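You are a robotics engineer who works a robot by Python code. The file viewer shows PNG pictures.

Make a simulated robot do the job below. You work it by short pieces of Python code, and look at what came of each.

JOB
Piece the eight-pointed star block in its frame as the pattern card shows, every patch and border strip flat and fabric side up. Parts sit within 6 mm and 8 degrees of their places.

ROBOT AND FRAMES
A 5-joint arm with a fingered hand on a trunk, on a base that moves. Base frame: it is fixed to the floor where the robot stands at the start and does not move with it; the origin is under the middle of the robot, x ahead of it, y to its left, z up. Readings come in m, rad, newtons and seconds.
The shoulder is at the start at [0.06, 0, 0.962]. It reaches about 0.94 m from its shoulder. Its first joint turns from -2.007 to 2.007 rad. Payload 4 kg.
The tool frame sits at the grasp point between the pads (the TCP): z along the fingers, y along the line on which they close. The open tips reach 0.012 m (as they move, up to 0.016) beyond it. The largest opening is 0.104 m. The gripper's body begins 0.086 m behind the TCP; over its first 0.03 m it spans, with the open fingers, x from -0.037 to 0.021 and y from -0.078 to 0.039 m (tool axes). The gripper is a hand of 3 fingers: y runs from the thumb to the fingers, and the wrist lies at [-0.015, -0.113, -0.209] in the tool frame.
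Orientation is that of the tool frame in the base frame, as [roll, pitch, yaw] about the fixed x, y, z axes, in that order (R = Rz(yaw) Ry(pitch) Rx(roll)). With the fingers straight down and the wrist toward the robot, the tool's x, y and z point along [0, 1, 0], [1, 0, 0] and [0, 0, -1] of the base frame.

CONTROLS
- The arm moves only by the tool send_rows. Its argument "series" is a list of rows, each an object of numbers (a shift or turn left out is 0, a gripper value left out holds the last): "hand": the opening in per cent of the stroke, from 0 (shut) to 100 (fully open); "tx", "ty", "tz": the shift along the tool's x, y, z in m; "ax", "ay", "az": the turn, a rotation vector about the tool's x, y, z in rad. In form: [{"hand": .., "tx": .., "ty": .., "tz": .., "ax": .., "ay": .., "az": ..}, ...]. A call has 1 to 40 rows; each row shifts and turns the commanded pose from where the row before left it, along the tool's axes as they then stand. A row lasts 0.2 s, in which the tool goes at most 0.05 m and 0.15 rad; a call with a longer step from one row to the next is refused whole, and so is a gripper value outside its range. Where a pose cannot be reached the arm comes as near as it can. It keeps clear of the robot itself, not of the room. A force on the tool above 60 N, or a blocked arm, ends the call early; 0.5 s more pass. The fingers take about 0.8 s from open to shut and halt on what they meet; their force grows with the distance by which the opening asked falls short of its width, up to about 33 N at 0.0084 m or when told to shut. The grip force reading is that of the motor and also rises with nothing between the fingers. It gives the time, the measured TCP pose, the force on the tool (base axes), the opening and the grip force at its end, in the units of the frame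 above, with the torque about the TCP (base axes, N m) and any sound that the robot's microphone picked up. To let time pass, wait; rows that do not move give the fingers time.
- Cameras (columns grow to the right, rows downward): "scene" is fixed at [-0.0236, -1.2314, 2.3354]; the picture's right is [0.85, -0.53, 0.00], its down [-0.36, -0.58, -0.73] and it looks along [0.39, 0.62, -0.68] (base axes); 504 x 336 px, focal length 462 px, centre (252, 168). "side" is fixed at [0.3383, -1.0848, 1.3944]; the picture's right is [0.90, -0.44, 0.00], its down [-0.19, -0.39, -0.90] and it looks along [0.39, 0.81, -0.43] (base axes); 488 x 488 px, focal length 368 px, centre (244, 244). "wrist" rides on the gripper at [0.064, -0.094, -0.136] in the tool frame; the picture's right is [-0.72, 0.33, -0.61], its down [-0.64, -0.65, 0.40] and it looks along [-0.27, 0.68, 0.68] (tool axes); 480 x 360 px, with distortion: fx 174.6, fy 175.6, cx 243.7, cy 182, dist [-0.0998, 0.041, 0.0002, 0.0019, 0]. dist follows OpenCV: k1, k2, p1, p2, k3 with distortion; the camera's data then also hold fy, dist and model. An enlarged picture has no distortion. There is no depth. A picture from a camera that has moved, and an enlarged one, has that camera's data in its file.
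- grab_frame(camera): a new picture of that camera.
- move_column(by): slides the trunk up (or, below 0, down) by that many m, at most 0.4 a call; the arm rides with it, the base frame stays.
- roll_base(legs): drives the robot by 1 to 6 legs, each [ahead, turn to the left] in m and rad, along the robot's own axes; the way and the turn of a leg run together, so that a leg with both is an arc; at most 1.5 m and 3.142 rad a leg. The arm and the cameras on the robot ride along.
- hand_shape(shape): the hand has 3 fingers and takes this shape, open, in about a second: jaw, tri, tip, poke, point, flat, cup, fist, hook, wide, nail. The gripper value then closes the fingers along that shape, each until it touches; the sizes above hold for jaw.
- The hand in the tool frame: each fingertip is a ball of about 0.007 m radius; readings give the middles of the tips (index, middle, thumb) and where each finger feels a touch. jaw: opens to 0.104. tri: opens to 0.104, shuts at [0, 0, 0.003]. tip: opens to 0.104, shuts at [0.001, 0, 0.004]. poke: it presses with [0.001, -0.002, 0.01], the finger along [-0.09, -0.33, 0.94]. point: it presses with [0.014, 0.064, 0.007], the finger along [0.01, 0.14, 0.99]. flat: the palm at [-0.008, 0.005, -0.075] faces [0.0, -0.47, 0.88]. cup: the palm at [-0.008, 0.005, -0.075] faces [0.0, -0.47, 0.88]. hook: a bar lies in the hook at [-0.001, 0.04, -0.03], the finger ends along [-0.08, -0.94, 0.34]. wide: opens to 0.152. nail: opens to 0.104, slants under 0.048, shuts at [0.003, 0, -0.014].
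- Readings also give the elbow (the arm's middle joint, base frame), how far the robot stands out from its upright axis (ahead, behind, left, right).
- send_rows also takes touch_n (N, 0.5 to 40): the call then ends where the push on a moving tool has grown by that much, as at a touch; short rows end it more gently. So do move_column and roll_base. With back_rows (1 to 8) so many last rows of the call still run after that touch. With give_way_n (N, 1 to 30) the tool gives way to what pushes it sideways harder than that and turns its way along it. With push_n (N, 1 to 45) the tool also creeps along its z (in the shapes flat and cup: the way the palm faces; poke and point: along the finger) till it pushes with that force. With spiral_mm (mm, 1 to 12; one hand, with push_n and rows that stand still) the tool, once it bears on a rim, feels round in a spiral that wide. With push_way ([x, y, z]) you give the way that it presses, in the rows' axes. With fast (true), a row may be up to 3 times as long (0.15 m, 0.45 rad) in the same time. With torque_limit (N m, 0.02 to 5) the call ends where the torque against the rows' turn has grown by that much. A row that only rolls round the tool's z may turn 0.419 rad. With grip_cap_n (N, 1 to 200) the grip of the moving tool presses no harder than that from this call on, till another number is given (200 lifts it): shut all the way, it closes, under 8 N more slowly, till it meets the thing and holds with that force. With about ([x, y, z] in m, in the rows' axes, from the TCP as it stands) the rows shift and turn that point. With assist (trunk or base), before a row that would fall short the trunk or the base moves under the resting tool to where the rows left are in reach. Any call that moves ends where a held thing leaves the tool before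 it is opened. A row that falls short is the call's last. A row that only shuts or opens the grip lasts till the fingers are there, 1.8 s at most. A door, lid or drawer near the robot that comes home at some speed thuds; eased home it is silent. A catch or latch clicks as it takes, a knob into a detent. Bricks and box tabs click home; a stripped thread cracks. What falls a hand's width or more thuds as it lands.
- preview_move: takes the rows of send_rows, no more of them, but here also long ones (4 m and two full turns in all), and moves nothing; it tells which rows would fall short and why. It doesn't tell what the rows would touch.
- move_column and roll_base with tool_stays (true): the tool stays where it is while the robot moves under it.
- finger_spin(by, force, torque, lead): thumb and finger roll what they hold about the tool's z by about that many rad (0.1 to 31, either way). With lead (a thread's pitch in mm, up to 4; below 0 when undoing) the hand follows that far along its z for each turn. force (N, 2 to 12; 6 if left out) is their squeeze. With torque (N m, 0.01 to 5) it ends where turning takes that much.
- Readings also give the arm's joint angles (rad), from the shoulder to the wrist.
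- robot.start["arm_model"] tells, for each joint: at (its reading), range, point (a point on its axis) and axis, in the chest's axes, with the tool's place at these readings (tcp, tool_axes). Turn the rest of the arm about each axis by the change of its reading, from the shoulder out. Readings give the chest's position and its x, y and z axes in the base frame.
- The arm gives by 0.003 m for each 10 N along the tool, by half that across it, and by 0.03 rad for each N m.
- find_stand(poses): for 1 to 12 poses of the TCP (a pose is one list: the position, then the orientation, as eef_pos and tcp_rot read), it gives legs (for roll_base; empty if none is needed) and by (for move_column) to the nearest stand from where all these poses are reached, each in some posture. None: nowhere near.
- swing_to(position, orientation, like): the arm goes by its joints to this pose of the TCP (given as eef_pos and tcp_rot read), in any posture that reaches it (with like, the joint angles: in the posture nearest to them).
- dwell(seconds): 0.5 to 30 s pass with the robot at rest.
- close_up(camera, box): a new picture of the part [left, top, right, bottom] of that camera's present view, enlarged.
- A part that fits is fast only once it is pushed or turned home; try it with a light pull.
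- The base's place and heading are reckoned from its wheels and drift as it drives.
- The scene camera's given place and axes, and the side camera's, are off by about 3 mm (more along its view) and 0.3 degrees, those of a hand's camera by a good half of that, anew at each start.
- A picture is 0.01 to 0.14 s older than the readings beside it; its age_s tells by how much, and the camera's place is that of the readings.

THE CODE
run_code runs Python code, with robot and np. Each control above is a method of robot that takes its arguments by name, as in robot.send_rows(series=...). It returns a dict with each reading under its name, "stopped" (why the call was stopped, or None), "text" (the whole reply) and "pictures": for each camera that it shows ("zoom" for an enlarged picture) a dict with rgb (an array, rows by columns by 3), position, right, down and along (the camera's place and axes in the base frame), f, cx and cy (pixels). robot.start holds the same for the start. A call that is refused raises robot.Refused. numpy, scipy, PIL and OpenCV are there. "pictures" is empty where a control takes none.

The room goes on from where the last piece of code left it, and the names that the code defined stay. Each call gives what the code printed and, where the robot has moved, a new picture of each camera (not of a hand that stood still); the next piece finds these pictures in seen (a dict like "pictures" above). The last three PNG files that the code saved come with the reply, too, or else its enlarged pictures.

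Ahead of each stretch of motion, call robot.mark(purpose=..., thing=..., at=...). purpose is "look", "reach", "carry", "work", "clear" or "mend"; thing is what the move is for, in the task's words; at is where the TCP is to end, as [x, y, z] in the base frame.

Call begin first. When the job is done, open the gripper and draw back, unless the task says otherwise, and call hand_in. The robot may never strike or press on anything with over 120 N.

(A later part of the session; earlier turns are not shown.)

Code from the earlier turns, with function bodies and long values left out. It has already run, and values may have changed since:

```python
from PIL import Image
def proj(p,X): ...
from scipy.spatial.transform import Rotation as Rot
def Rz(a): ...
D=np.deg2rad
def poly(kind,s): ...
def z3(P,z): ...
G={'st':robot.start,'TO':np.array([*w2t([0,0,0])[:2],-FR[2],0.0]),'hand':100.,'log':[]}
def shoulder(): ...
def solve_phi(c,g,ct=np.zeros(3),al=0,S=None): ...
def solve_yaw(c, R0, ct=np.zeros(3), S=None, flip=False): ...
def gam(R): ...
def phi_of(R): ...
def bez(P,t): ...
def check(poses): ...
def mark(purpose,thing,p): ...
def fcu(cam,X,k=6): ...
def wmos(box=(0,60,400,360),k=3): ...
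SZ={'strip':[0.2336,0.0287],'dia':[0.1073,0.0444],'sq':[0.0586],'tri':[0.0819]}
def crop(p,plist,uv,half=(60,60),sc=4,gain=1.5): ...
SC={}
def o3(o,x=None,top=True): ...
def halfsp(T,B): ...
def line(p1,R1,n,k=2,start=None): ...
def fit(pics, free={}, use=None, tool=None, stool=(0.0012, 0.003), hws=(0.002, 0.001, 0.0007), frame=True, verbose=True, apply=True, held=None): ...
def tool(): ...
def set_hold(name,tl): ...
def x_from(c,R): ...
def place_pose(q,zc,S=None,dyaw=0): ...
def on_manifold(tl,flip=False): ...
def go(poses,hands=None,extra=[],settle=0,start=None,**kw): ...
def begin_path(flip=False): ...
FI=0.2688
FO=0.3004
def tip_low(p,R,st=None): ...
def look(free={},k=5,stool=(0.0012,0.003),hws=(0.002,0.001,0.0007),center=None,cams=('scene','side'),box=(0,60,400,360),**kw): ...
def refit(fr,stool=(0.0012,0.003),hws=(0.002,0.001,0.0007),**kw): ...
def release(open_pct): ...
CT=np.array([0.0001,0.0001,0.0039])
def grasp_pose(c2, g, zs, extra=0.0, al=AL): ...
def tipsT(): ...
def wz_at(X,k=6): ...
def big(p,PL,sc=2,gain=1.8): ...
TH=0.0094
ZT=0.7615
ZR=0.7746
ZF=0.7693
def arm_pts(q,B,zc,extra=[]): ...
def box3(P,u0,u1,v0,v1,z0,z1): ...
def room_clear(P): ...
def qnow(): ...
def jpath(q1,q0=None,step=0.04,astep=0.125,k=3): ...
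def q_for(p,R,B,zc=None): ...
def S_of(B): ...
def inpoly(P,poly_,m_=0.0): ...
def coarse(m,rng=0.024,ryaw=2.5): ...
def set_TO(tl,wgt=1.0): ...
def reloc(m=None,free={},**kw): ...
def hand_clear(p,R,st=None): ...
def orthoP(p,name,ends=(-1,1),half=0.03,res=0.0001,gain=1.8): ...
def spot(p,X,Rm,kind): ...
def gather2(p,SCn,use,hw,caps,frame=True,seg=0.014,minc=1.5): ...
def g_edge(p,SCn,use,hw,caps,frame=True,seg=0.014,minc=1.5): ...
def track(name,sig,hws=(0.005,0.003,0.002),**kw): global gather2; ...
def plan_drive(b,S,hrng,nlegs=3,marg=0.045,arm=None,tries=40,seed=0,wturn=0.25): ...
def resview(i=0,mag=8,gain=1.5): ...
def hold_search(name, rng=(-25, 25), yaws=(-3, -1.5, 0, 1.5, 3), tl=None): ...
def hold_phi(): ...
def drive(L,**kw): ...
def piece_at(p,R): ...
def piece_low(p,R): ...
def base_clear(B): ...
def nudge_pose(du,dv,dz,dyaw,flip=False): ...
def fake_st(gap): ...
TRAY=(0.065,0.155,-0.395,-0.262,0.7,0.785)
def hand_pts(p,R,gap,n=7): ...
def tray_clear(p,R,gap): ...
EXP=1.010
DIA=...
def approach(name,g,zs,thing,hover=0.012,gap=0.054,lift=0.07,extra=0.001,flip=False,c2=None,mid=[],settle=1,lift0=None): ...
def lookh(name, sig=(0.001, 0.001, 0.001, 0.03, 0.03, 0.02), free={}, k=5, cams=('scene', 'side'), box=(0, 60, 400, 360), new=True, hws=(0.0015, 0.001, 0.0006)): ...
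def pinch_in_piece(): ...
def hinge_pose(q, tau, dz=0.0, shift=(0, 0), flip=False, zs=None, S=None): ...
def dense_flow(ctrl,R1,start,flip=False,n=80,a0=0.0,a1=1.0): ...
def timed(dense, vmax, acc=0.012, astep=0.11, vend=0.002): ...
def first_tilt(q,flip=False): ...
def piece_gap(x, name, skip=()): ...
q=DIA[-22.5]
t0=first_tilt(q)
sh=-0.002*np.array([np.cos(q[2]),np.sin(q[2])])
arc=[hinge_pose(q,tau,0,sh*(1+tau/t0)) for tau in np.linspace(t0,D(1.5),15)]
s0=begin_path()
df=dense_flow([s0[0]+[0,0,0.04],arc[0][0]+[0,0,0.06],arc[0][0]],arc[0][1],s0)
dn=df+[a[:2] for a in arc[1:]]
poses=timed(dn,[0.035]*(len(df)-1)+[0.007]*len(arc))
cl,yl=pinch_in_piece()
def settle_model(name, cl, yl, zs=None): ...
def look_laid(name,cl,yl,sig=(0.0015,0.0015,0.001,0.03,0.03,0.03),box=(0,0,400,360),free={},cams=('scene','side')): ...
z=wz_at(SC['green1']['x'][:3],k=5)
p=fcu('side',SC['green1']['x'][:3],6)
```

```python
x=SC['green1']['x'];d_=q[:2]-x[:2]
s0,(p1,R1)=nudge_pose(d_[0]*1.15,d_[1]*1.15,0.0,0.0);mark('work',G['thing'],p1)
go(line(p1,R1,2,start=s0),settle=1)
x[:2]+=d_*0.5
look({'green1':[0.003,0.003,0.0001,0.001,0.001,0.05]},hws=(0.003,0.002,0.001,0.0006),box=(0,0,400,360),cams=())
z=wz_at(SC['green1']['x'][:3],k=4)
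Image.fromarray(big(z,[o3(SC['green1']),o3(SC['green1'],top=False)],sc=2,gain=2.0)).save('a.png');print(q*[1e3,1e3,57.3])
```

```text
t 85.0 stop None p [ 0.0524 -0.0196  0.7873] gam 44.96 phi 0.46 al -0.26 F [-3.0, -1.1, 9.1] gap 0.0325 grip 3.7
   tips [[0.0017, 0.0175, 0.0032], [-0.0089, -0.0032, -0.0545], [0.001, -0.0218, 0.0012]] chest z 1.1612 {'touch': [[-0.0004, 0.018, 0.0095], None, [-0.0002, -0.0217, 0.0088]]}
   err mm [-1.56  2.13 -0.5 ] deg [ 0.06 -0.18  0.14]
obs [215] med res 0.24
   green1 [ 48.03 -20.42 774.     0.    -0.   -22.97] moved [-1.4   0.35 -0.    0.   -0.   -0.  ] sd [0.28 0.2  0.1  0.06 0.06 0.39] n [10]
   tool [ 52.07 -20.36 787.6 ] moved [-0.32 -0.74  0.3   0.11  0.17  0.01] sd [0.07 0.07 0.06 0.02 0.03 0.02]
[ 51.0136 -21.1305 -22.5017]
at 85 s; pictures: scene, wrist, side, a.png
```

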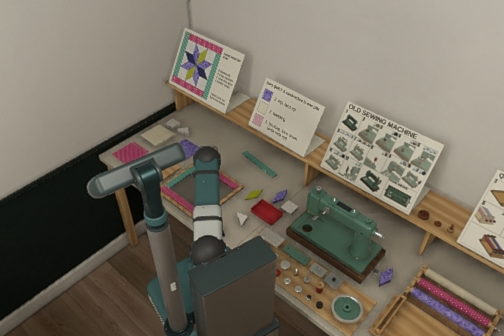

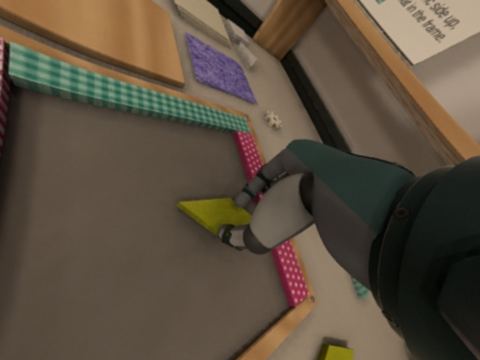

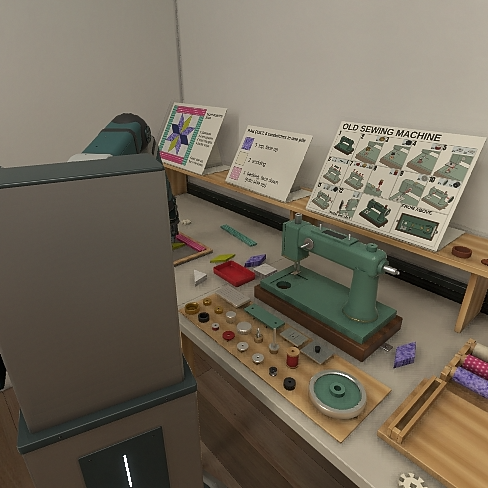

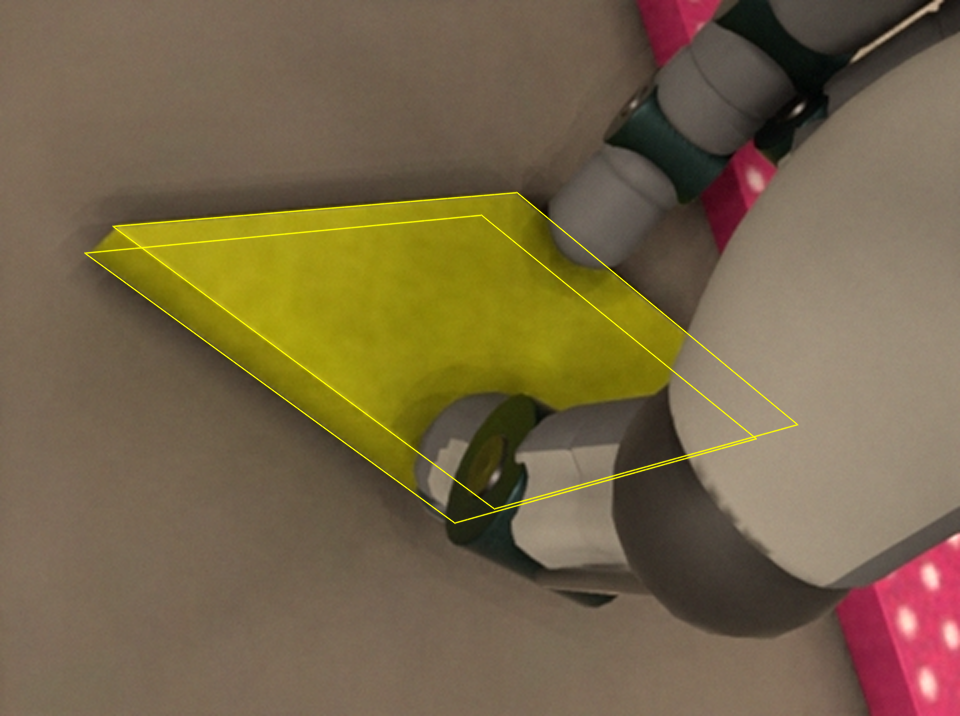

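```python
x=SC['green1']['x'];p1,R1,ph=grasp_pose(x[:2],x[5]+D(67.5),ZF,0.0005);s0=begin_path();mark('mend',G['thing'],p1)
up=(s0[0]+[0,0,0.003],s0[1]);up2=(np.r_[p1[:2],up[0][2]],R1)
poses=[up,up2,up2]+line(p1-[0,0,0.0005],R1,2,start=up2)
go(poses,[51,None,None,None,None],settle=1)
look({'green1':[0.002,0.002,0.0001,0.001,0.001,0.03]},hws=(0.002,0.001,0.0006),box=(0,0,400,360),cams=());print(tip_low(*tool()),p1)
z=wz_at(SC['green1']['x'][:3],k=4)
Image.fromarray(big(z,[o3(SC['green1']),o3(SC['green1'],top=False)],sc=2,gain=2.0)).save('a.png')
```

```text
t 86.7 stop None p [ 0.0497 -0.0201  0.7789] gam 44.61 phi 0.97 al -0.15 F [0.7, -1.6, 7.9] gap 0.053 grip 0.1
   tips [[-0.0001, 0.0318, 0.0039], [-0.0091, -0.0044, -0.0476], [-0.0005, -0.0358, 0.003]] chest z 1.1612 {'touch': [[0.0022, 0.0352, 0.0119], None, [0.0034, -0.0397, 0.0126]]}
   err mm [ 1.66  0.52 -2.1 ] deg [ 0.07 -0.14  0.08]
obs [220] med res 0.22
   green1 [ 49.63 -18.89 774.     0.    -0.   -23.36] moved [ 1.6   1.53 -0.    0.    0.   -0.38] sd [0.22 0.17 0.1  0.06 0.06 0.28] n [14]
   tool [ 48.97 -21.6  779.91] moved [-0.77 -1.51  1.01 -0.06  0.13  0.01] sd [0.06 0.07 0.05 0.02 0.03 0.02]
(np.float64(0.7690098320900769), np.float64(0.7689900691982842)) [ 0.0481 -0.0206  0.7815]
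at 87 s; pictures: scene, wrist, side, a.png
```

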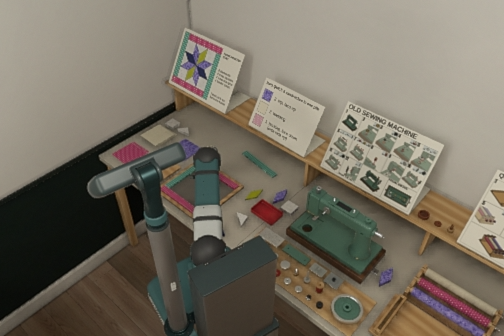

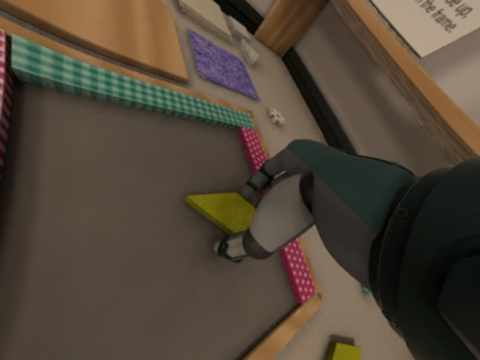

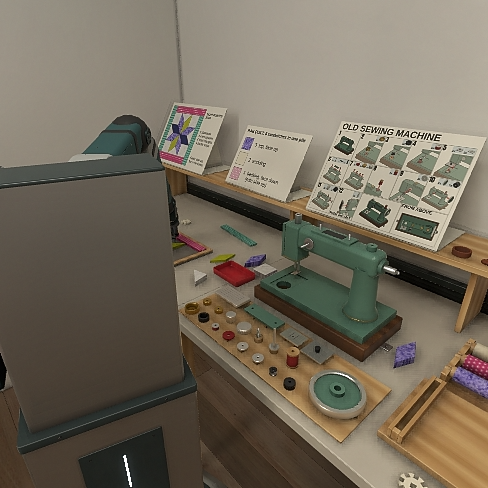

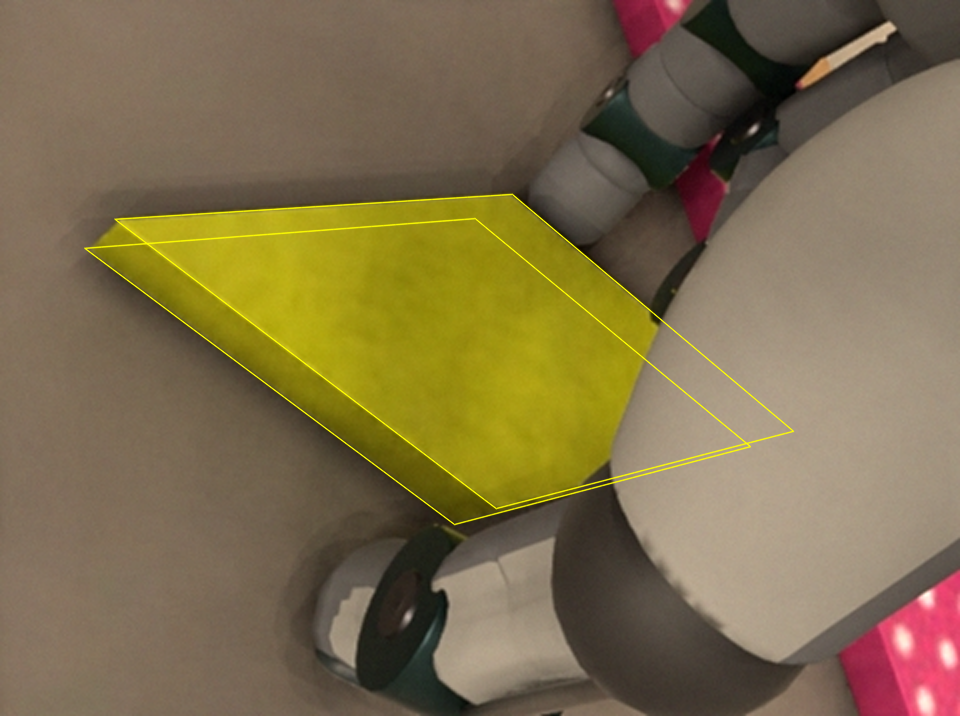

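```python
def begin_path(flip=False,K=0.6):
    p,R=tool();F=Rz(G['TO'][2])@np.array(G['st']['force'])
    if np.linalg.norm(F)>1.5:
        f=R.T@F;p=p-R@(f*[0.00015,0.00015,0.0003])
    a=G.get('aim')
    if a is not None and np.linalg.norm(a[0]-p)<0.005:
        p=a[0]+(p-a[0])*K;R=Rot.from_rotvec(Rot.from_matrix(R@a[1].T).as_rotvec()*K).as_matrix()@a[1]
    G['start']=on_manifold((p,R),flip);return G['start']
_drive=drive
def drive(L,**kw):
    G['aim']=None;_drive(L,**kw)
def verr(): print('   vision-aim',np.round((tool()[0]-G['aim'][0])*1e3,2),np.round(np.rad2deg(Rot.from_matrix(tool()[1]@G['aim'][1].T).as_rotvec()),2))
G['aim']=None
x=SC['green1']['x'];G['thing']='green diamond patch'
p1,R1,ph=grasp_pose(x[:2],x[5]+D(67.5),ZF,0.0003);s0=begin_path();mark('mend',G['thing'],p1);print(s0[0],p1)
go(line(p1,R1,2,start=s0),extra=[{'hand':0}],grip_cap_n=4)
look({'green1':[0.002,0.002,0.0001,0.001,0.001,0.03]},hws=(0.002,0.001,0.0006),box=(0,0,400,360),cams=());print(tip_low(*tool()));verr();set_hold('green1',tool());print(G['inhand'][0])
z=wz_at(SC['green1']['x'][:3],k=4)
Image.fromarray(big(z,[o3(SC['green1']),o3(SC['green1'],top=False)],sc=2,gain=2.0)).save('a.png')
```

```text
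[ 0.0489 -0.0213  0.7775] [ 0.0497 -0.0191  0.7813]
t 88.8 stop None p [ 0.0505 -0.019   0.7808] gam 44.38 phi 1.15 al -0.09 F [-0.5, 0.1, 0.7] gap 0.0374 grip 4.0
   tips [[0.0, 0.0256, 0.0037], [-0.0084, -0.0038, -0.0489], [0.0001, -0.0265, 0.0037]] chest z 1.1614 {'touch': [[0.0015, 0.0221, 0.0064], None, [0.0001, -0.0211, 0.0034]]}
   err mm [ 0.81  0.14 -0.5 ] deg [-0.05 -0.18  0.24]
obs [211] med res 0.23
   green1 [ 48.81 -20.   773.99   0.01  -0.   -23.34] moved [-0.82 -1.11 -0.    0.   -0.    0.02] sd [0.35 0.21 0.1  0.06 0.06 0.42] n [8]
   tool [ 49.2  -19.48 780.75] moved [-1.29 -0.52 -0.05  0.04  0.18 -0.07] sd [0.07 0.07 0.05 0.02 0.03 0.02]
(np.float64(0.7700479872791299), np.float64(0.7691612299294921))
   vision-aim [-0.48 -0.38 -0.54] [-0.02  0.    0.17]
[-0.0002 -0.0006  0.0068]
at 89 s; pictures: scene, wrist, side, a.png
```

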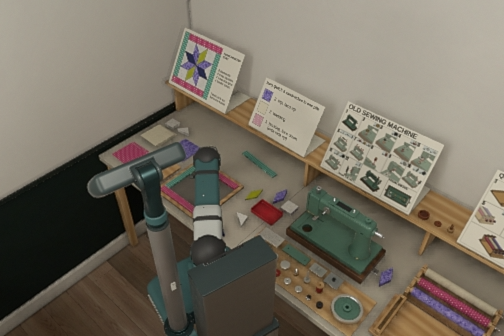

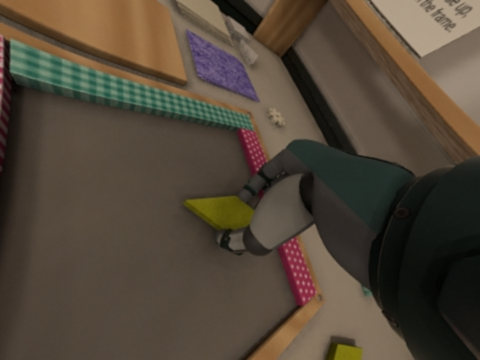

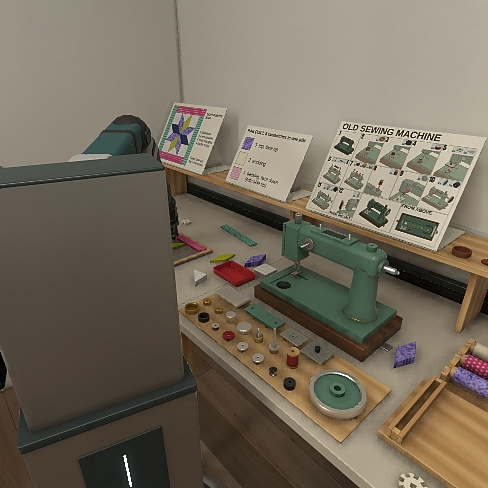

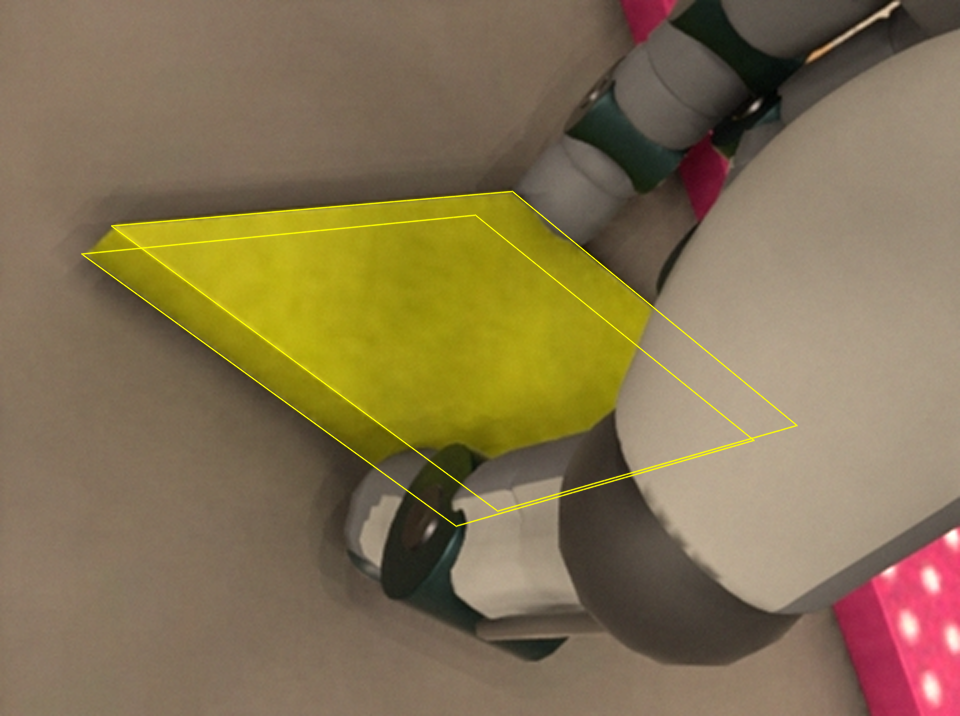

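```python
def zview(name,k=4,others=(),gain=2.0,X=None):
    z=wz_at(SC[name]['x'][:3] if X is None else X,k=k)
    Image.fromarray(big(z,[o3(SC[name]),o3(SC[name],top=False)]+[o3(SC[o]) for o in others],sc=2,gain=gain)).save('a.png')
def correct(q,zc,n=2,flip=False,purpose='carry',settle=1):
    p1,R1,dl=place_pose(q,zc);s0=begin_path(flip);mark(purpose,G['thing'],p1);print('move',np.round((p1-s0[0])*1e3,2),'tilt %.1f'%np.rad2deg(dl))
    go(line(p1,R1,n,start=s0),settle=settle)
correct(q,ZF+TH/2+0.0008)
lookh('green1',sig=(0.0006,0.0006,0.0004,0.01,0.01,0.01),cams=(),box=(0,0,400,360));verr();zview('green1');print(q*[1e3,1e3,57.3])
```

```text
move [ 1.94 -1.21  0.59] tilt -0.8
t 89.5 stop None p [ 0.0509 -0.0205  0.7815] gam 45.25 phi 0.52 al 0.03 F [0.1, -0.4, -0.1] gap 0.0366 grip 4.1
   tips [[0.0, 0.0256, 0.0037], [-0.0082, -0.0035, -0.0531], [0.0001, -0.0265, 0.0037]] chest z 1.1614 {'touch': [[-0.0007, 0.0208, 0.0048], None, [-0.0003, -0.0208, 0.0028]]}
   err mm [-0.47  0.01 -0.06] deg [0.02 0.04 0.09]
obs [211] med res 0.22
   green1 [ 50.3  -22.   775.04  -0.27  -0.6  -22.64] moved [ 0.22 -0.06  0.02  0.09  0.04 -0.16] sd [0.33 0.21 0.38 0.55 0.54 0.36] n [8]
   tool [ 50.42 -21.35 781.78] moved [-0. -0.  0. -0.  0.  0.] sd [0.06 0.06 0.05 0.02 0.03 0.02]
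   reading-vision [ 0.45  0.82 -0.28] in hand [-0.45 -0.53  6.73] change [-0.2   0.12 -0.02] [-0.07  0.07  0.16] hold_phi 1.2 
   tips low [0.771  0.7702] piece low [0.7709 0.7702 0.7698 0.7704]
   vision-aim [-0.92 -0.81  0.22] [0.01 0.13 0.02]
[ 51.0136 -21.1305 -22.5017]
at 90 s; pictures: scene, wrist, side, a.png
```

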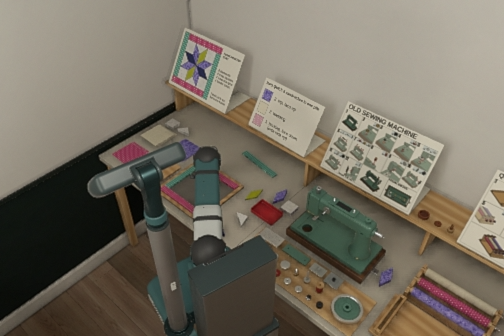

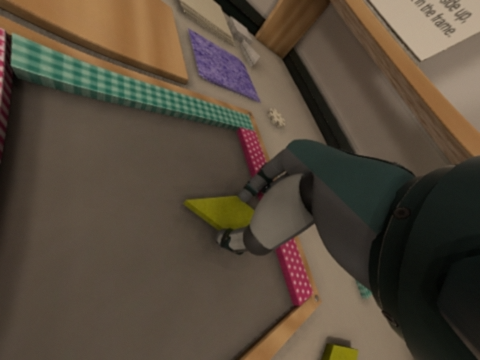

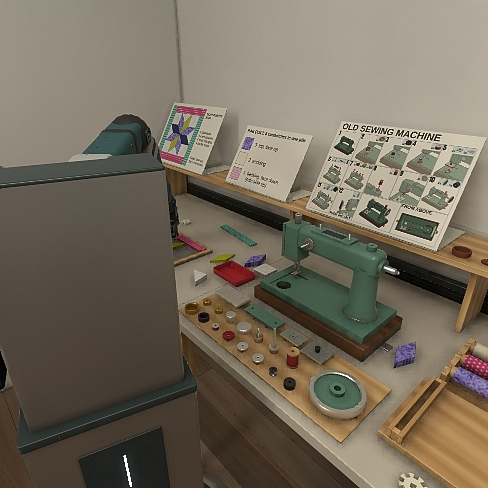

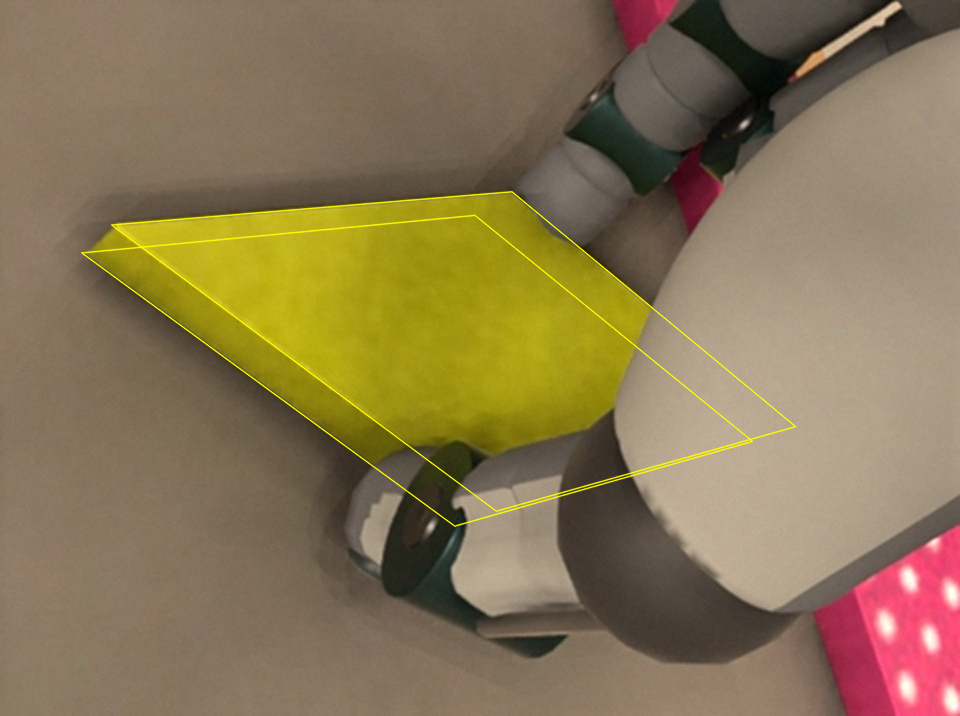

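```python
C0=np.array([0,-0.0004])
for a in DIA: DIA[a][:2]=0.05467*EXP*np.array([np.cos(D(a)),np.sin(D(a))])+C0
q=DIA[-22.5];correct(q,ZF+TH/2+0.0002,n=1)
tl=tool();release(50);G['tool']=None
look({'green1':[0.001,0.001,0,0,0,0.02]},cams=('side',),box=(0,0,400,360),center=SC['green1']['x'][:3]);verr();zview('green1');print(q*[1e3,1e3,57.3])
```

```text
move [ 0.32  0.16 -0.75] tilt -0.9
t 90.2 stop None p [ 0.0529 -0.019   0.7811] gam 45.59 phi 0.11 al -0.03 F [0.4, 0.3, -0.4] gap 0.0365 grip 3.7
   tips [[0.0, 0.0256, 0.0037], [-0.0082, -0.0035, -0.0531], [0.0001, -0.0265, 0.0037]] chest z 1.1614 {'touch': [[0.0008, 0.0206, 0.0055], None, [0.0003, -0.0214, 0.0028]]}
   err mm [1.76 1.82 0.16] deg [-0.09 -0.26  0.27]
t 91.5 stop None p [ 0.053  -0.0191  0.7808] gam 45.53 phi 0.23 al 0.03 F [-0.1, 0.6, -0.1] gap 0.0527 grip 0.1
   tips [[0.0003, 0.0337, 0.0041], [-0.0087, -0.004, -0.0475], [0.0005, -0.034, 0.0029]] chest z 1.1614 {}
obs [216, 0] med res 0.23
   green1 [ 51.08 -21.36 774.     0.     0.   -22.19] moved [-1.73 -1.65  0.    0.    0.    0.04] sd [0.22 0.17 0.   0.   0.   0.28] n [12, 0]
   tool [ 51.3  -20.57 780.7 ] moved [-1.67 -1.5  -0.1   0.01  0.15 -0.04] sd [0.07 0.07 0.06 0.02 0.03 0.02]
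   vision-aim [ 0.19  0.29 -0.24] [-0.05  0.02  0.18]
[ 51.0136 -21.5305 -22.5017]
at 92 s; pictures: scene, wrist, side, b.png, a.png
```

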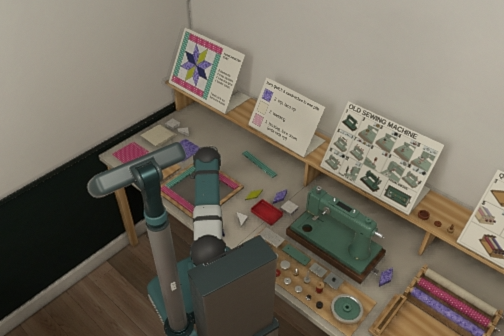

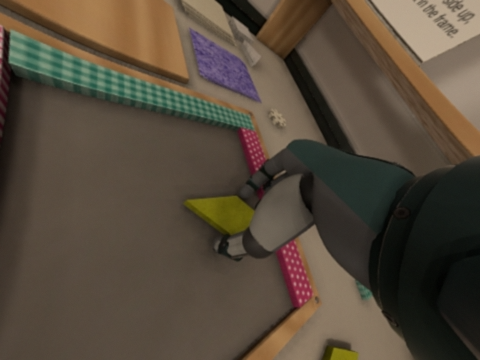

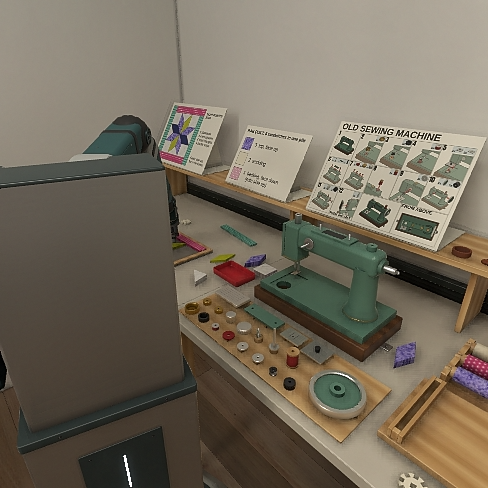

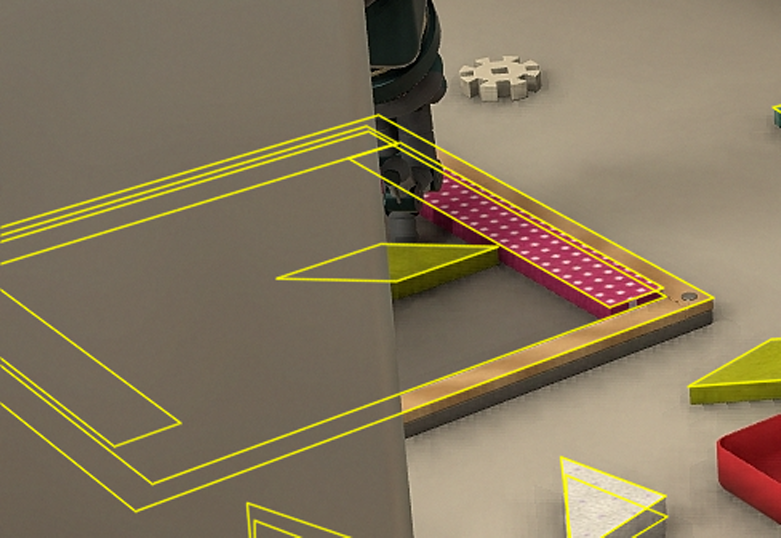

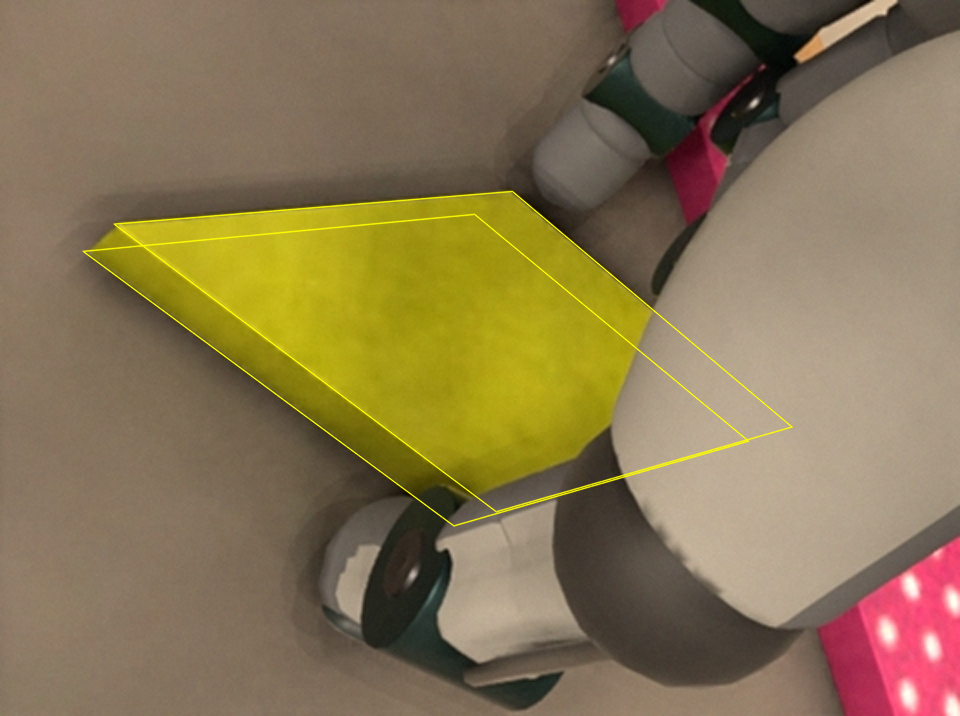

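```python
def approach(name,g,zs,thing,hover=0.006,gap=0.054,lift=0.06,extra=0.0005,flip=False,c2=None,mid=[],lift0=None,run=True,vmax=0.035,a0=0.05,a1=0.95):
    G['thing']=thing;x=SC[name]['x'];p1,R1,ph=grasp_pose(x[:2] if c2 is None else c2,g,zs,extra);ph_=p1+[0,0,hover]
    s0=begin_path(flip);l0=lift if lift0 is None else lift0
    ctrl=[s0[0]+[0,0,l0*0.6],s0[0]+[0,0,l0]]+list(mid)+[ph_+[0,0,lift],ph_+[0,0,lift*0.6],ph_]
    poses=timed(dense_flow(ctrl,R1,s0,flip,a0=a0,a1=a1),vmax);assert check(poses)
    print('clear %.3f'%min(hand_clear(*x) for x in poses),'tray %.4f'%min(tray_clear(*x,gap) for x in poses));
    hands=[None]*len(poses)
    if abs(gap-G['st']['finger_gap'])>0.004: hands[min(3,len(poses)-1)]=gap/0.00104
    if run: mark('reach',thing,p1);go(poses,hands,settle=1)
    return poses,hands,p1
x=SC['green2']['x'];approach('green2',x[5]+D(67.5),ZT,'green diamond patch',gap=0.053)
look({'green2':[0.001,0.001,0,0,0,0.02]},center=x[:3]);verr();zview('green2')
```

```text
n 11 bad [] q_end [ 0.7813  1.1027  1.5883 -0.2931 -0.6105] wrist dist 0.533 0.598
clear 0.117 tray 0.0043
t 94.1 stop None p [ 0.1459 -0.2162  0.7808] gam 56.83 phi -22.98 al -0.03 F [-0.1, -0.5, -0.1] gap 0.0523 grip 0.2
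   tips [[0.0009, 0.0328, 0.0035], [-0.0087, -0.004, -0.0475], [0.0005, -0.034, 0.0029]] chest z 1.1615 {}
   err mm [3.17 1.16 1.37] deg [-0.05 -0.14  0.11]
obs [80, 0, 12] med res 0.29
   green2 [ 143.77 -218.22  766.08    0.      0.    -10.95] moved [-0.16 -0.17  0.    0.    0.   -0.16] sd [0.24 0.15 0.   0.   0.   0.24] n [12, 0, 12]
   tool [ 144.35 -217.06  781.13] moved [-1.51 -0.87  0.33  0.    0.34  0.1 ] sd [0.09 0.12 0.1  0.05 0.11 0.06]
   vision-aim [1.66 0.3  1.69] [-0.05  0.21  0.21]
at 94 s; pictures: scene, wrist, side, b.png, a.png
```

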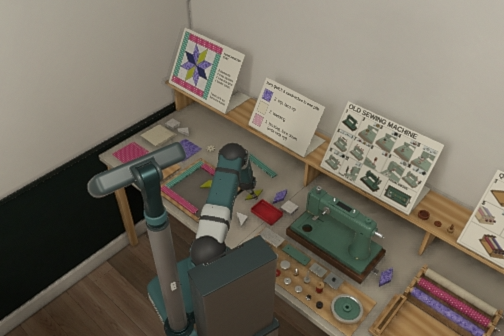

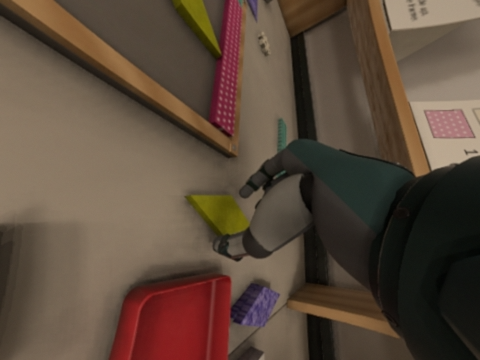

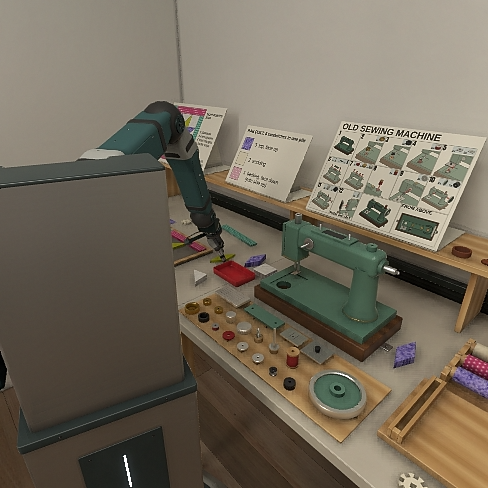

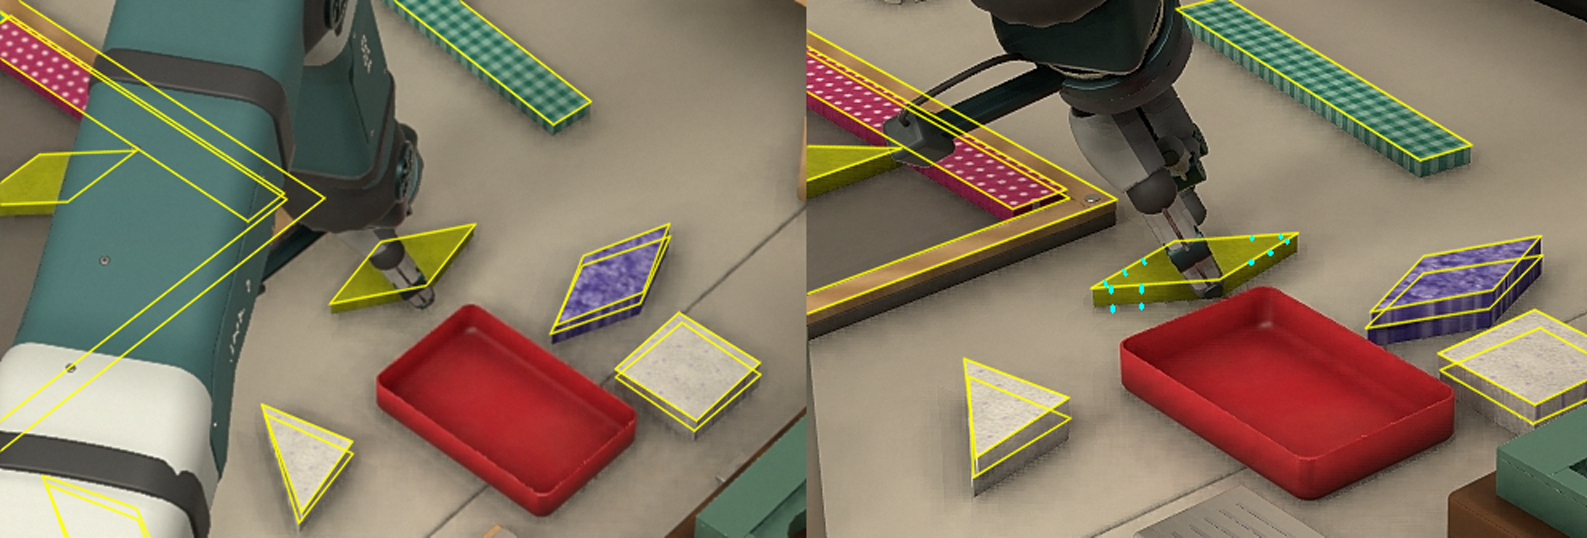

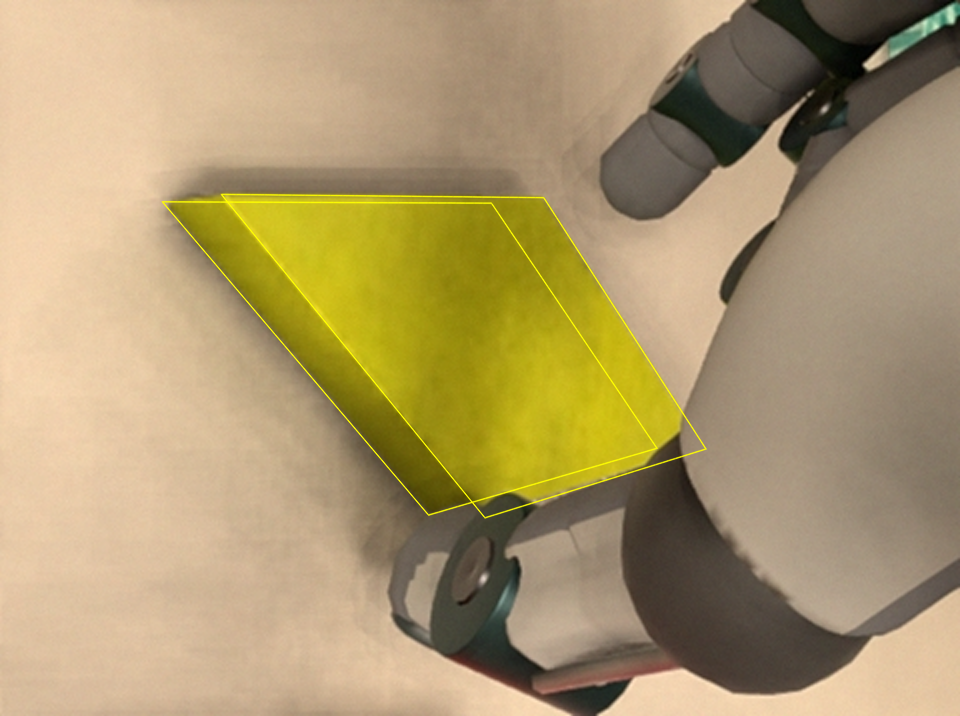

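```python
def take(name,g_off,zs,extra=0.0,cap=4,flip=False,free={},cams=('scene','side'),off=(0,0),box=(0,60,400,360),hws=(0.002,0.001,0.0006),k=4):
    x=SC[name]['x'];p1,R1,ph=grasp_pose(x[:2]+off,x[5]+g_off,zs,extra);s0=begin_path(flip);mark('reach',G['thing'],p1)
    go(line(p1,R1,2,start=s0),extra=[{'hand':0}],grip_cap_n=cap);G['held']=None
    G['pics']=[wmos(box)]+[fcu(cm,x[:3],5) for cm in cams]
    xs,tl=fit(G['pics'],free={},use=[k_ for k_ in SC if SC[k_]['ok'] and k_!=name],verbose=False)
    y=tl[1][:2,1];c=(tl[0]+tl[1]@[0,-0.0005,0.0039])[:2]-off;x[:2]+=y*(y@(c-x[:2]))
    refit({name:[0.001,0.001,0.0002,0.003,0.003,0.02],**free},stool=(0.0005,0.002),hws=hws,tool=tl);set_hold(name,tool());verr()
    print('   in hand',np.round(G['inhand'][0]*1e3,2),'hold_phi %.1f'%hold_phi(),'tips above its bottom',np.round((np.array(tip_low(*tool()))-zs)*1e3,1));zview(name,k=k)
take('green2',D(67.5),ZT,extra=-0.0002)
```

```text
t 96.1 stop None p [ 0.1439 -0.216   0.771 ] gam 56.89 phi -22.98 al -0.03 F [0.2, 1.0, -0.1] gap 0.039 grip 3.7
   tips [[-0.0002, 0.0252, 0.0036], [-0.0075, -0.0036, -0.051], [0.0001, -0.0288, 0.0025]] chest z 1.1614 {'touch': [[-0.0005, 0.0199, 0.004], None, [0.0003, -0.0213, 0.0031]]}
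   err mm [ 1.39  1.49 -1.74] deg [-0.14 -0.27  0.34]
obs [80, 0, 13] med res 0.25
   green2 [ 143.33 -218.36  765.92    0.      0.02  -10.61] moved [-0.67 -0.5  -0.16  0.    0.02  0.33] sd [0.28 0.19 0.15 0.17 0.15 0.29] n [10, 0, 13]
   tool [ 142.95 -216.69  772.92] moved [-0.05 -0.08  0.07 -0.01  0.08  0.03] sd [0.06 0.11 0.09 0.05 0.08 0.06]
   vision-aim [0.42 0.83 0.19] [-0.13  0.13  0.42]
   in hand [ 1.56 -1.17  6.94] hold_phi -22.7 tips above its bottom [1.1 1.3]
at 96 s; pictures: scene, wrist, side, b.png, a.png
```

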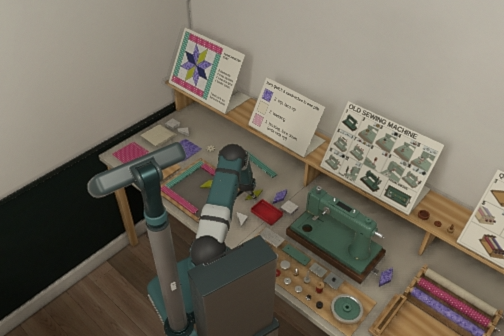

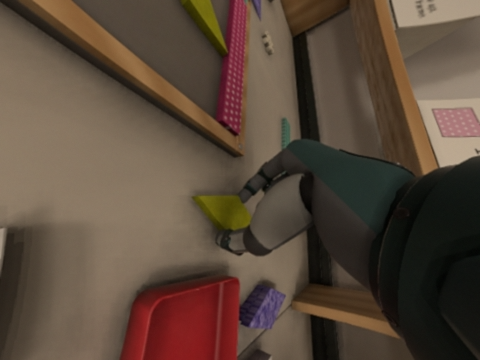

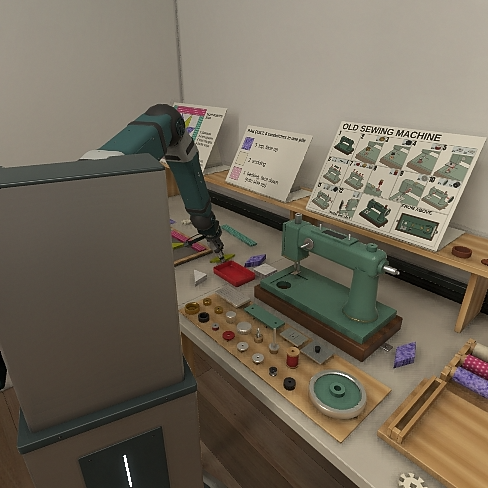

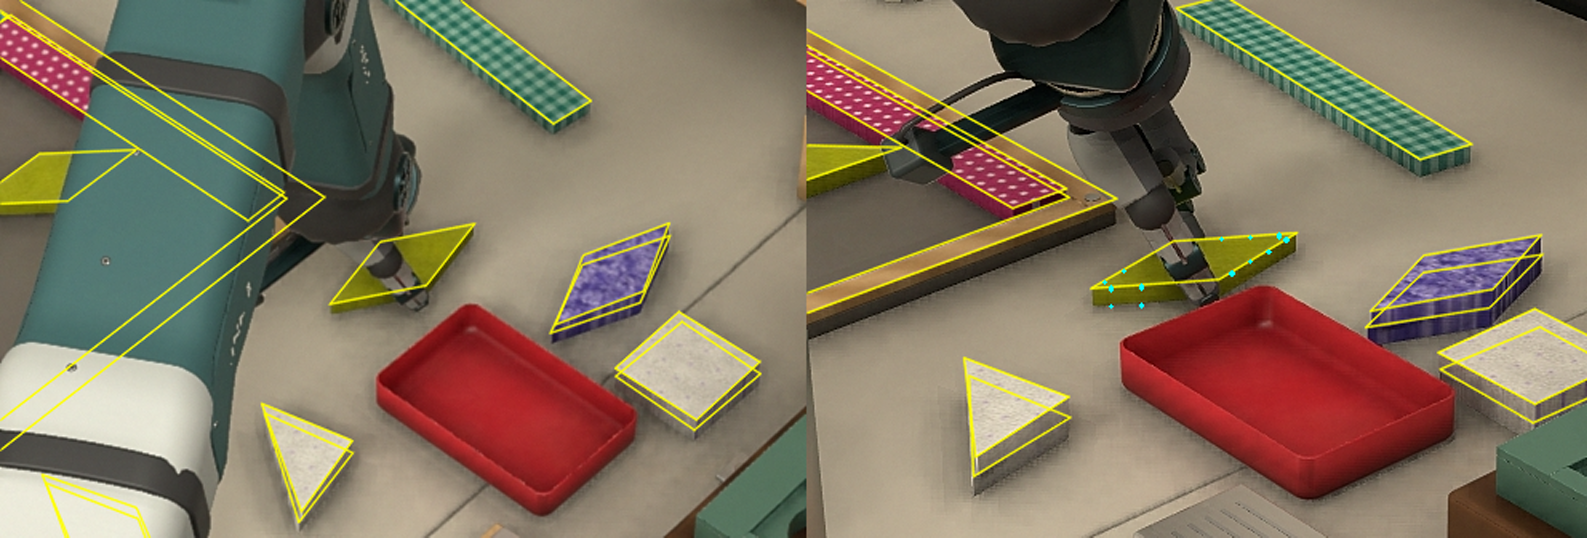

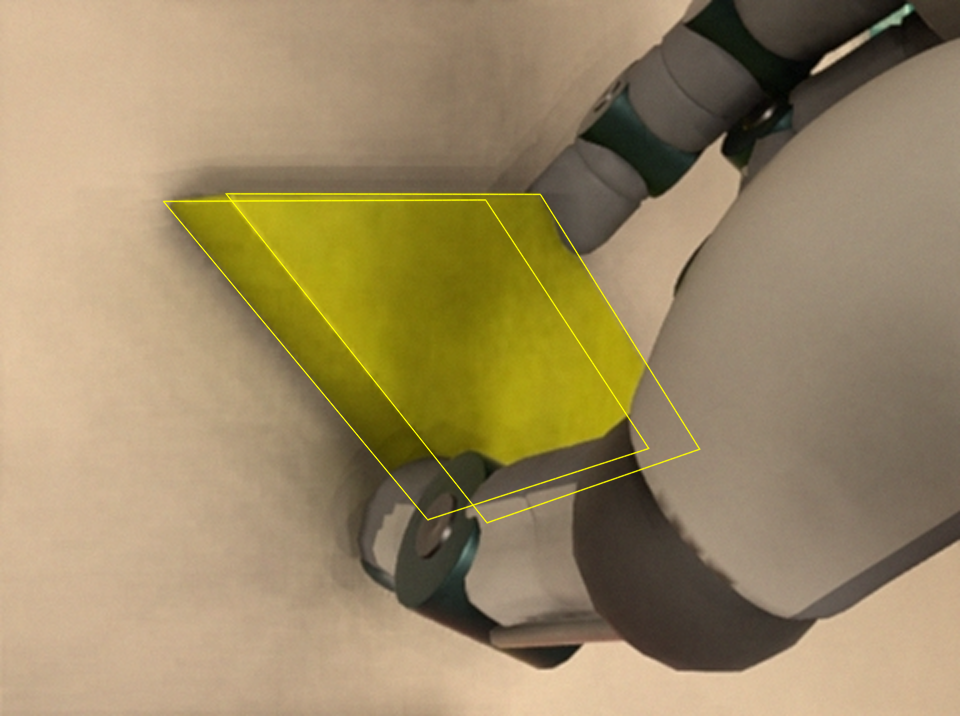

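```python
def lay(name,q,tau_end,sh0,sh1,lift=0.05,lift1=0.06,mid=[],flip=False,run=True,skip=(),dz=0.0,a0=0.1,a1=0.95):
    t0=first_tilt(q,flip);te=np.sign(t0)*min(abs(t0),abs(tau_end));sh0=np.array(sh0,float);sh1=np.array(sh1,float)
    arc=[hinge_pose(q,t0+(te-t0)*f,dz,sh0+(sh1-sh0)*f) for f in np.linspace(0,1,15 if te!=t0 else 1)]
    s0=begin_path(flip);e=arc[0][0]
    df=dense_flow([s0[0]+[0,0,lift*0.6],s0[0]+[0,0,lift]]+list(mid)+[e+[0,0,lift1],e+[0,0,lift1*0.6],e],arc[0][1],s0,flip,a0=a0,a1=a1)
    print('tilt %.1f'%np.rad2deg(t0),'gap on the way',min(piece_gap(piece_at(*x),name,skip) for x in df[6:]),'on the arc',min(piece_gap(a[2],name,skip) for a in arc))
    dn=df+[a[:2] for a in arc[1:]];poses=timed(dn,[0.035]*(len(df)-1)+[0.007]*len(arc));assert check(poses)
    print('clear %.3f'%min(hand_clear(*x) for x in poses),'tips end',np.round(tip_low(*poses[-1]),4))
    G['pin']=pinch_in_piece()
    if run: mark('carry',G['thing'],hinge_pose(q,0)[0]);go(poses,settle=1)
    return poses
q=DIA[157.5]-[0,0,np.pi];e=np.array([np.cos(D(157.5)),np.sin(D(157.5))])
lay('green2',q,D(8),e*0.004,e*0.001)
look_laid('green2',*G['pin'],cams=());verr();zview('green2',others=['green1']);print(q*[1e3,1e3,57.3])
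```

```text
tilt 28.9 gap on the way (np.float64(0.0025932096999230735), 'green1') on the arc (np.float64(0.001534766211575974), 'green1')
n 16 bad [] q_end [ 0.352   1.1184  1.4701 -0.102   0.1963] wrist dist 0.525 0.565
clear 0.119 tips end [0.7774 0.7776]
t 99.7 stop None p [-0.0489  0.0204  0.7841] gam 45.39 phi 6.65 al -0.20 F [-0.8, -0.5, -0.4] gap 0.0392 grip 3.8
   tips [[-0.0002, 0.0252, 0.0036], [-0.0087, -0.0028, -0.0548], [-0.0009, -0.0273, 0.0029]] chest z 1.1614 {'touch': [[0.0004, 0.0198, 0.0039], None, [-0.0001, -0.0209, 0.0031]]}
   err mm [ 0.52  0.07 -3.91] deg [ 0.02 -0.27  0.28]
tilt now 4.4
obs [216] med res 0.27
   green2 [-50.38  19.45 777.98   2.13   4.08 -22.25] moved [ 0.44  0.17  0.07  0.44 -0.02 -0.09] sd [0.45 0.42 0.94 1.12 1.39 0.63] n [10]
   tool [-49.28  19.41 785.12] moved [-0.   -0.01  0.01  0.    0.01  0.  ] sd [0.04 0.05 0.09 0.03 0.03 0.02]
   reading-vision [ 0.36  0.95 -1.02] in hand [-0.04 -0.74  7.18] change [-0.18  0.44 -0.08] [-0.43  0.13  0.06] hold_phi 2.2 
   tips low [0.7745 0.7742] piece low [0.7695 0.7741 0.7771 0.7725]
   vision-aim [ 0.16 -0.88 -2.89] [-0.02 -0.01  0.32]
[-51.0136  20.7305 -22.5017]
at 100 s; pictures: scene, wrist, side, a.png
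```

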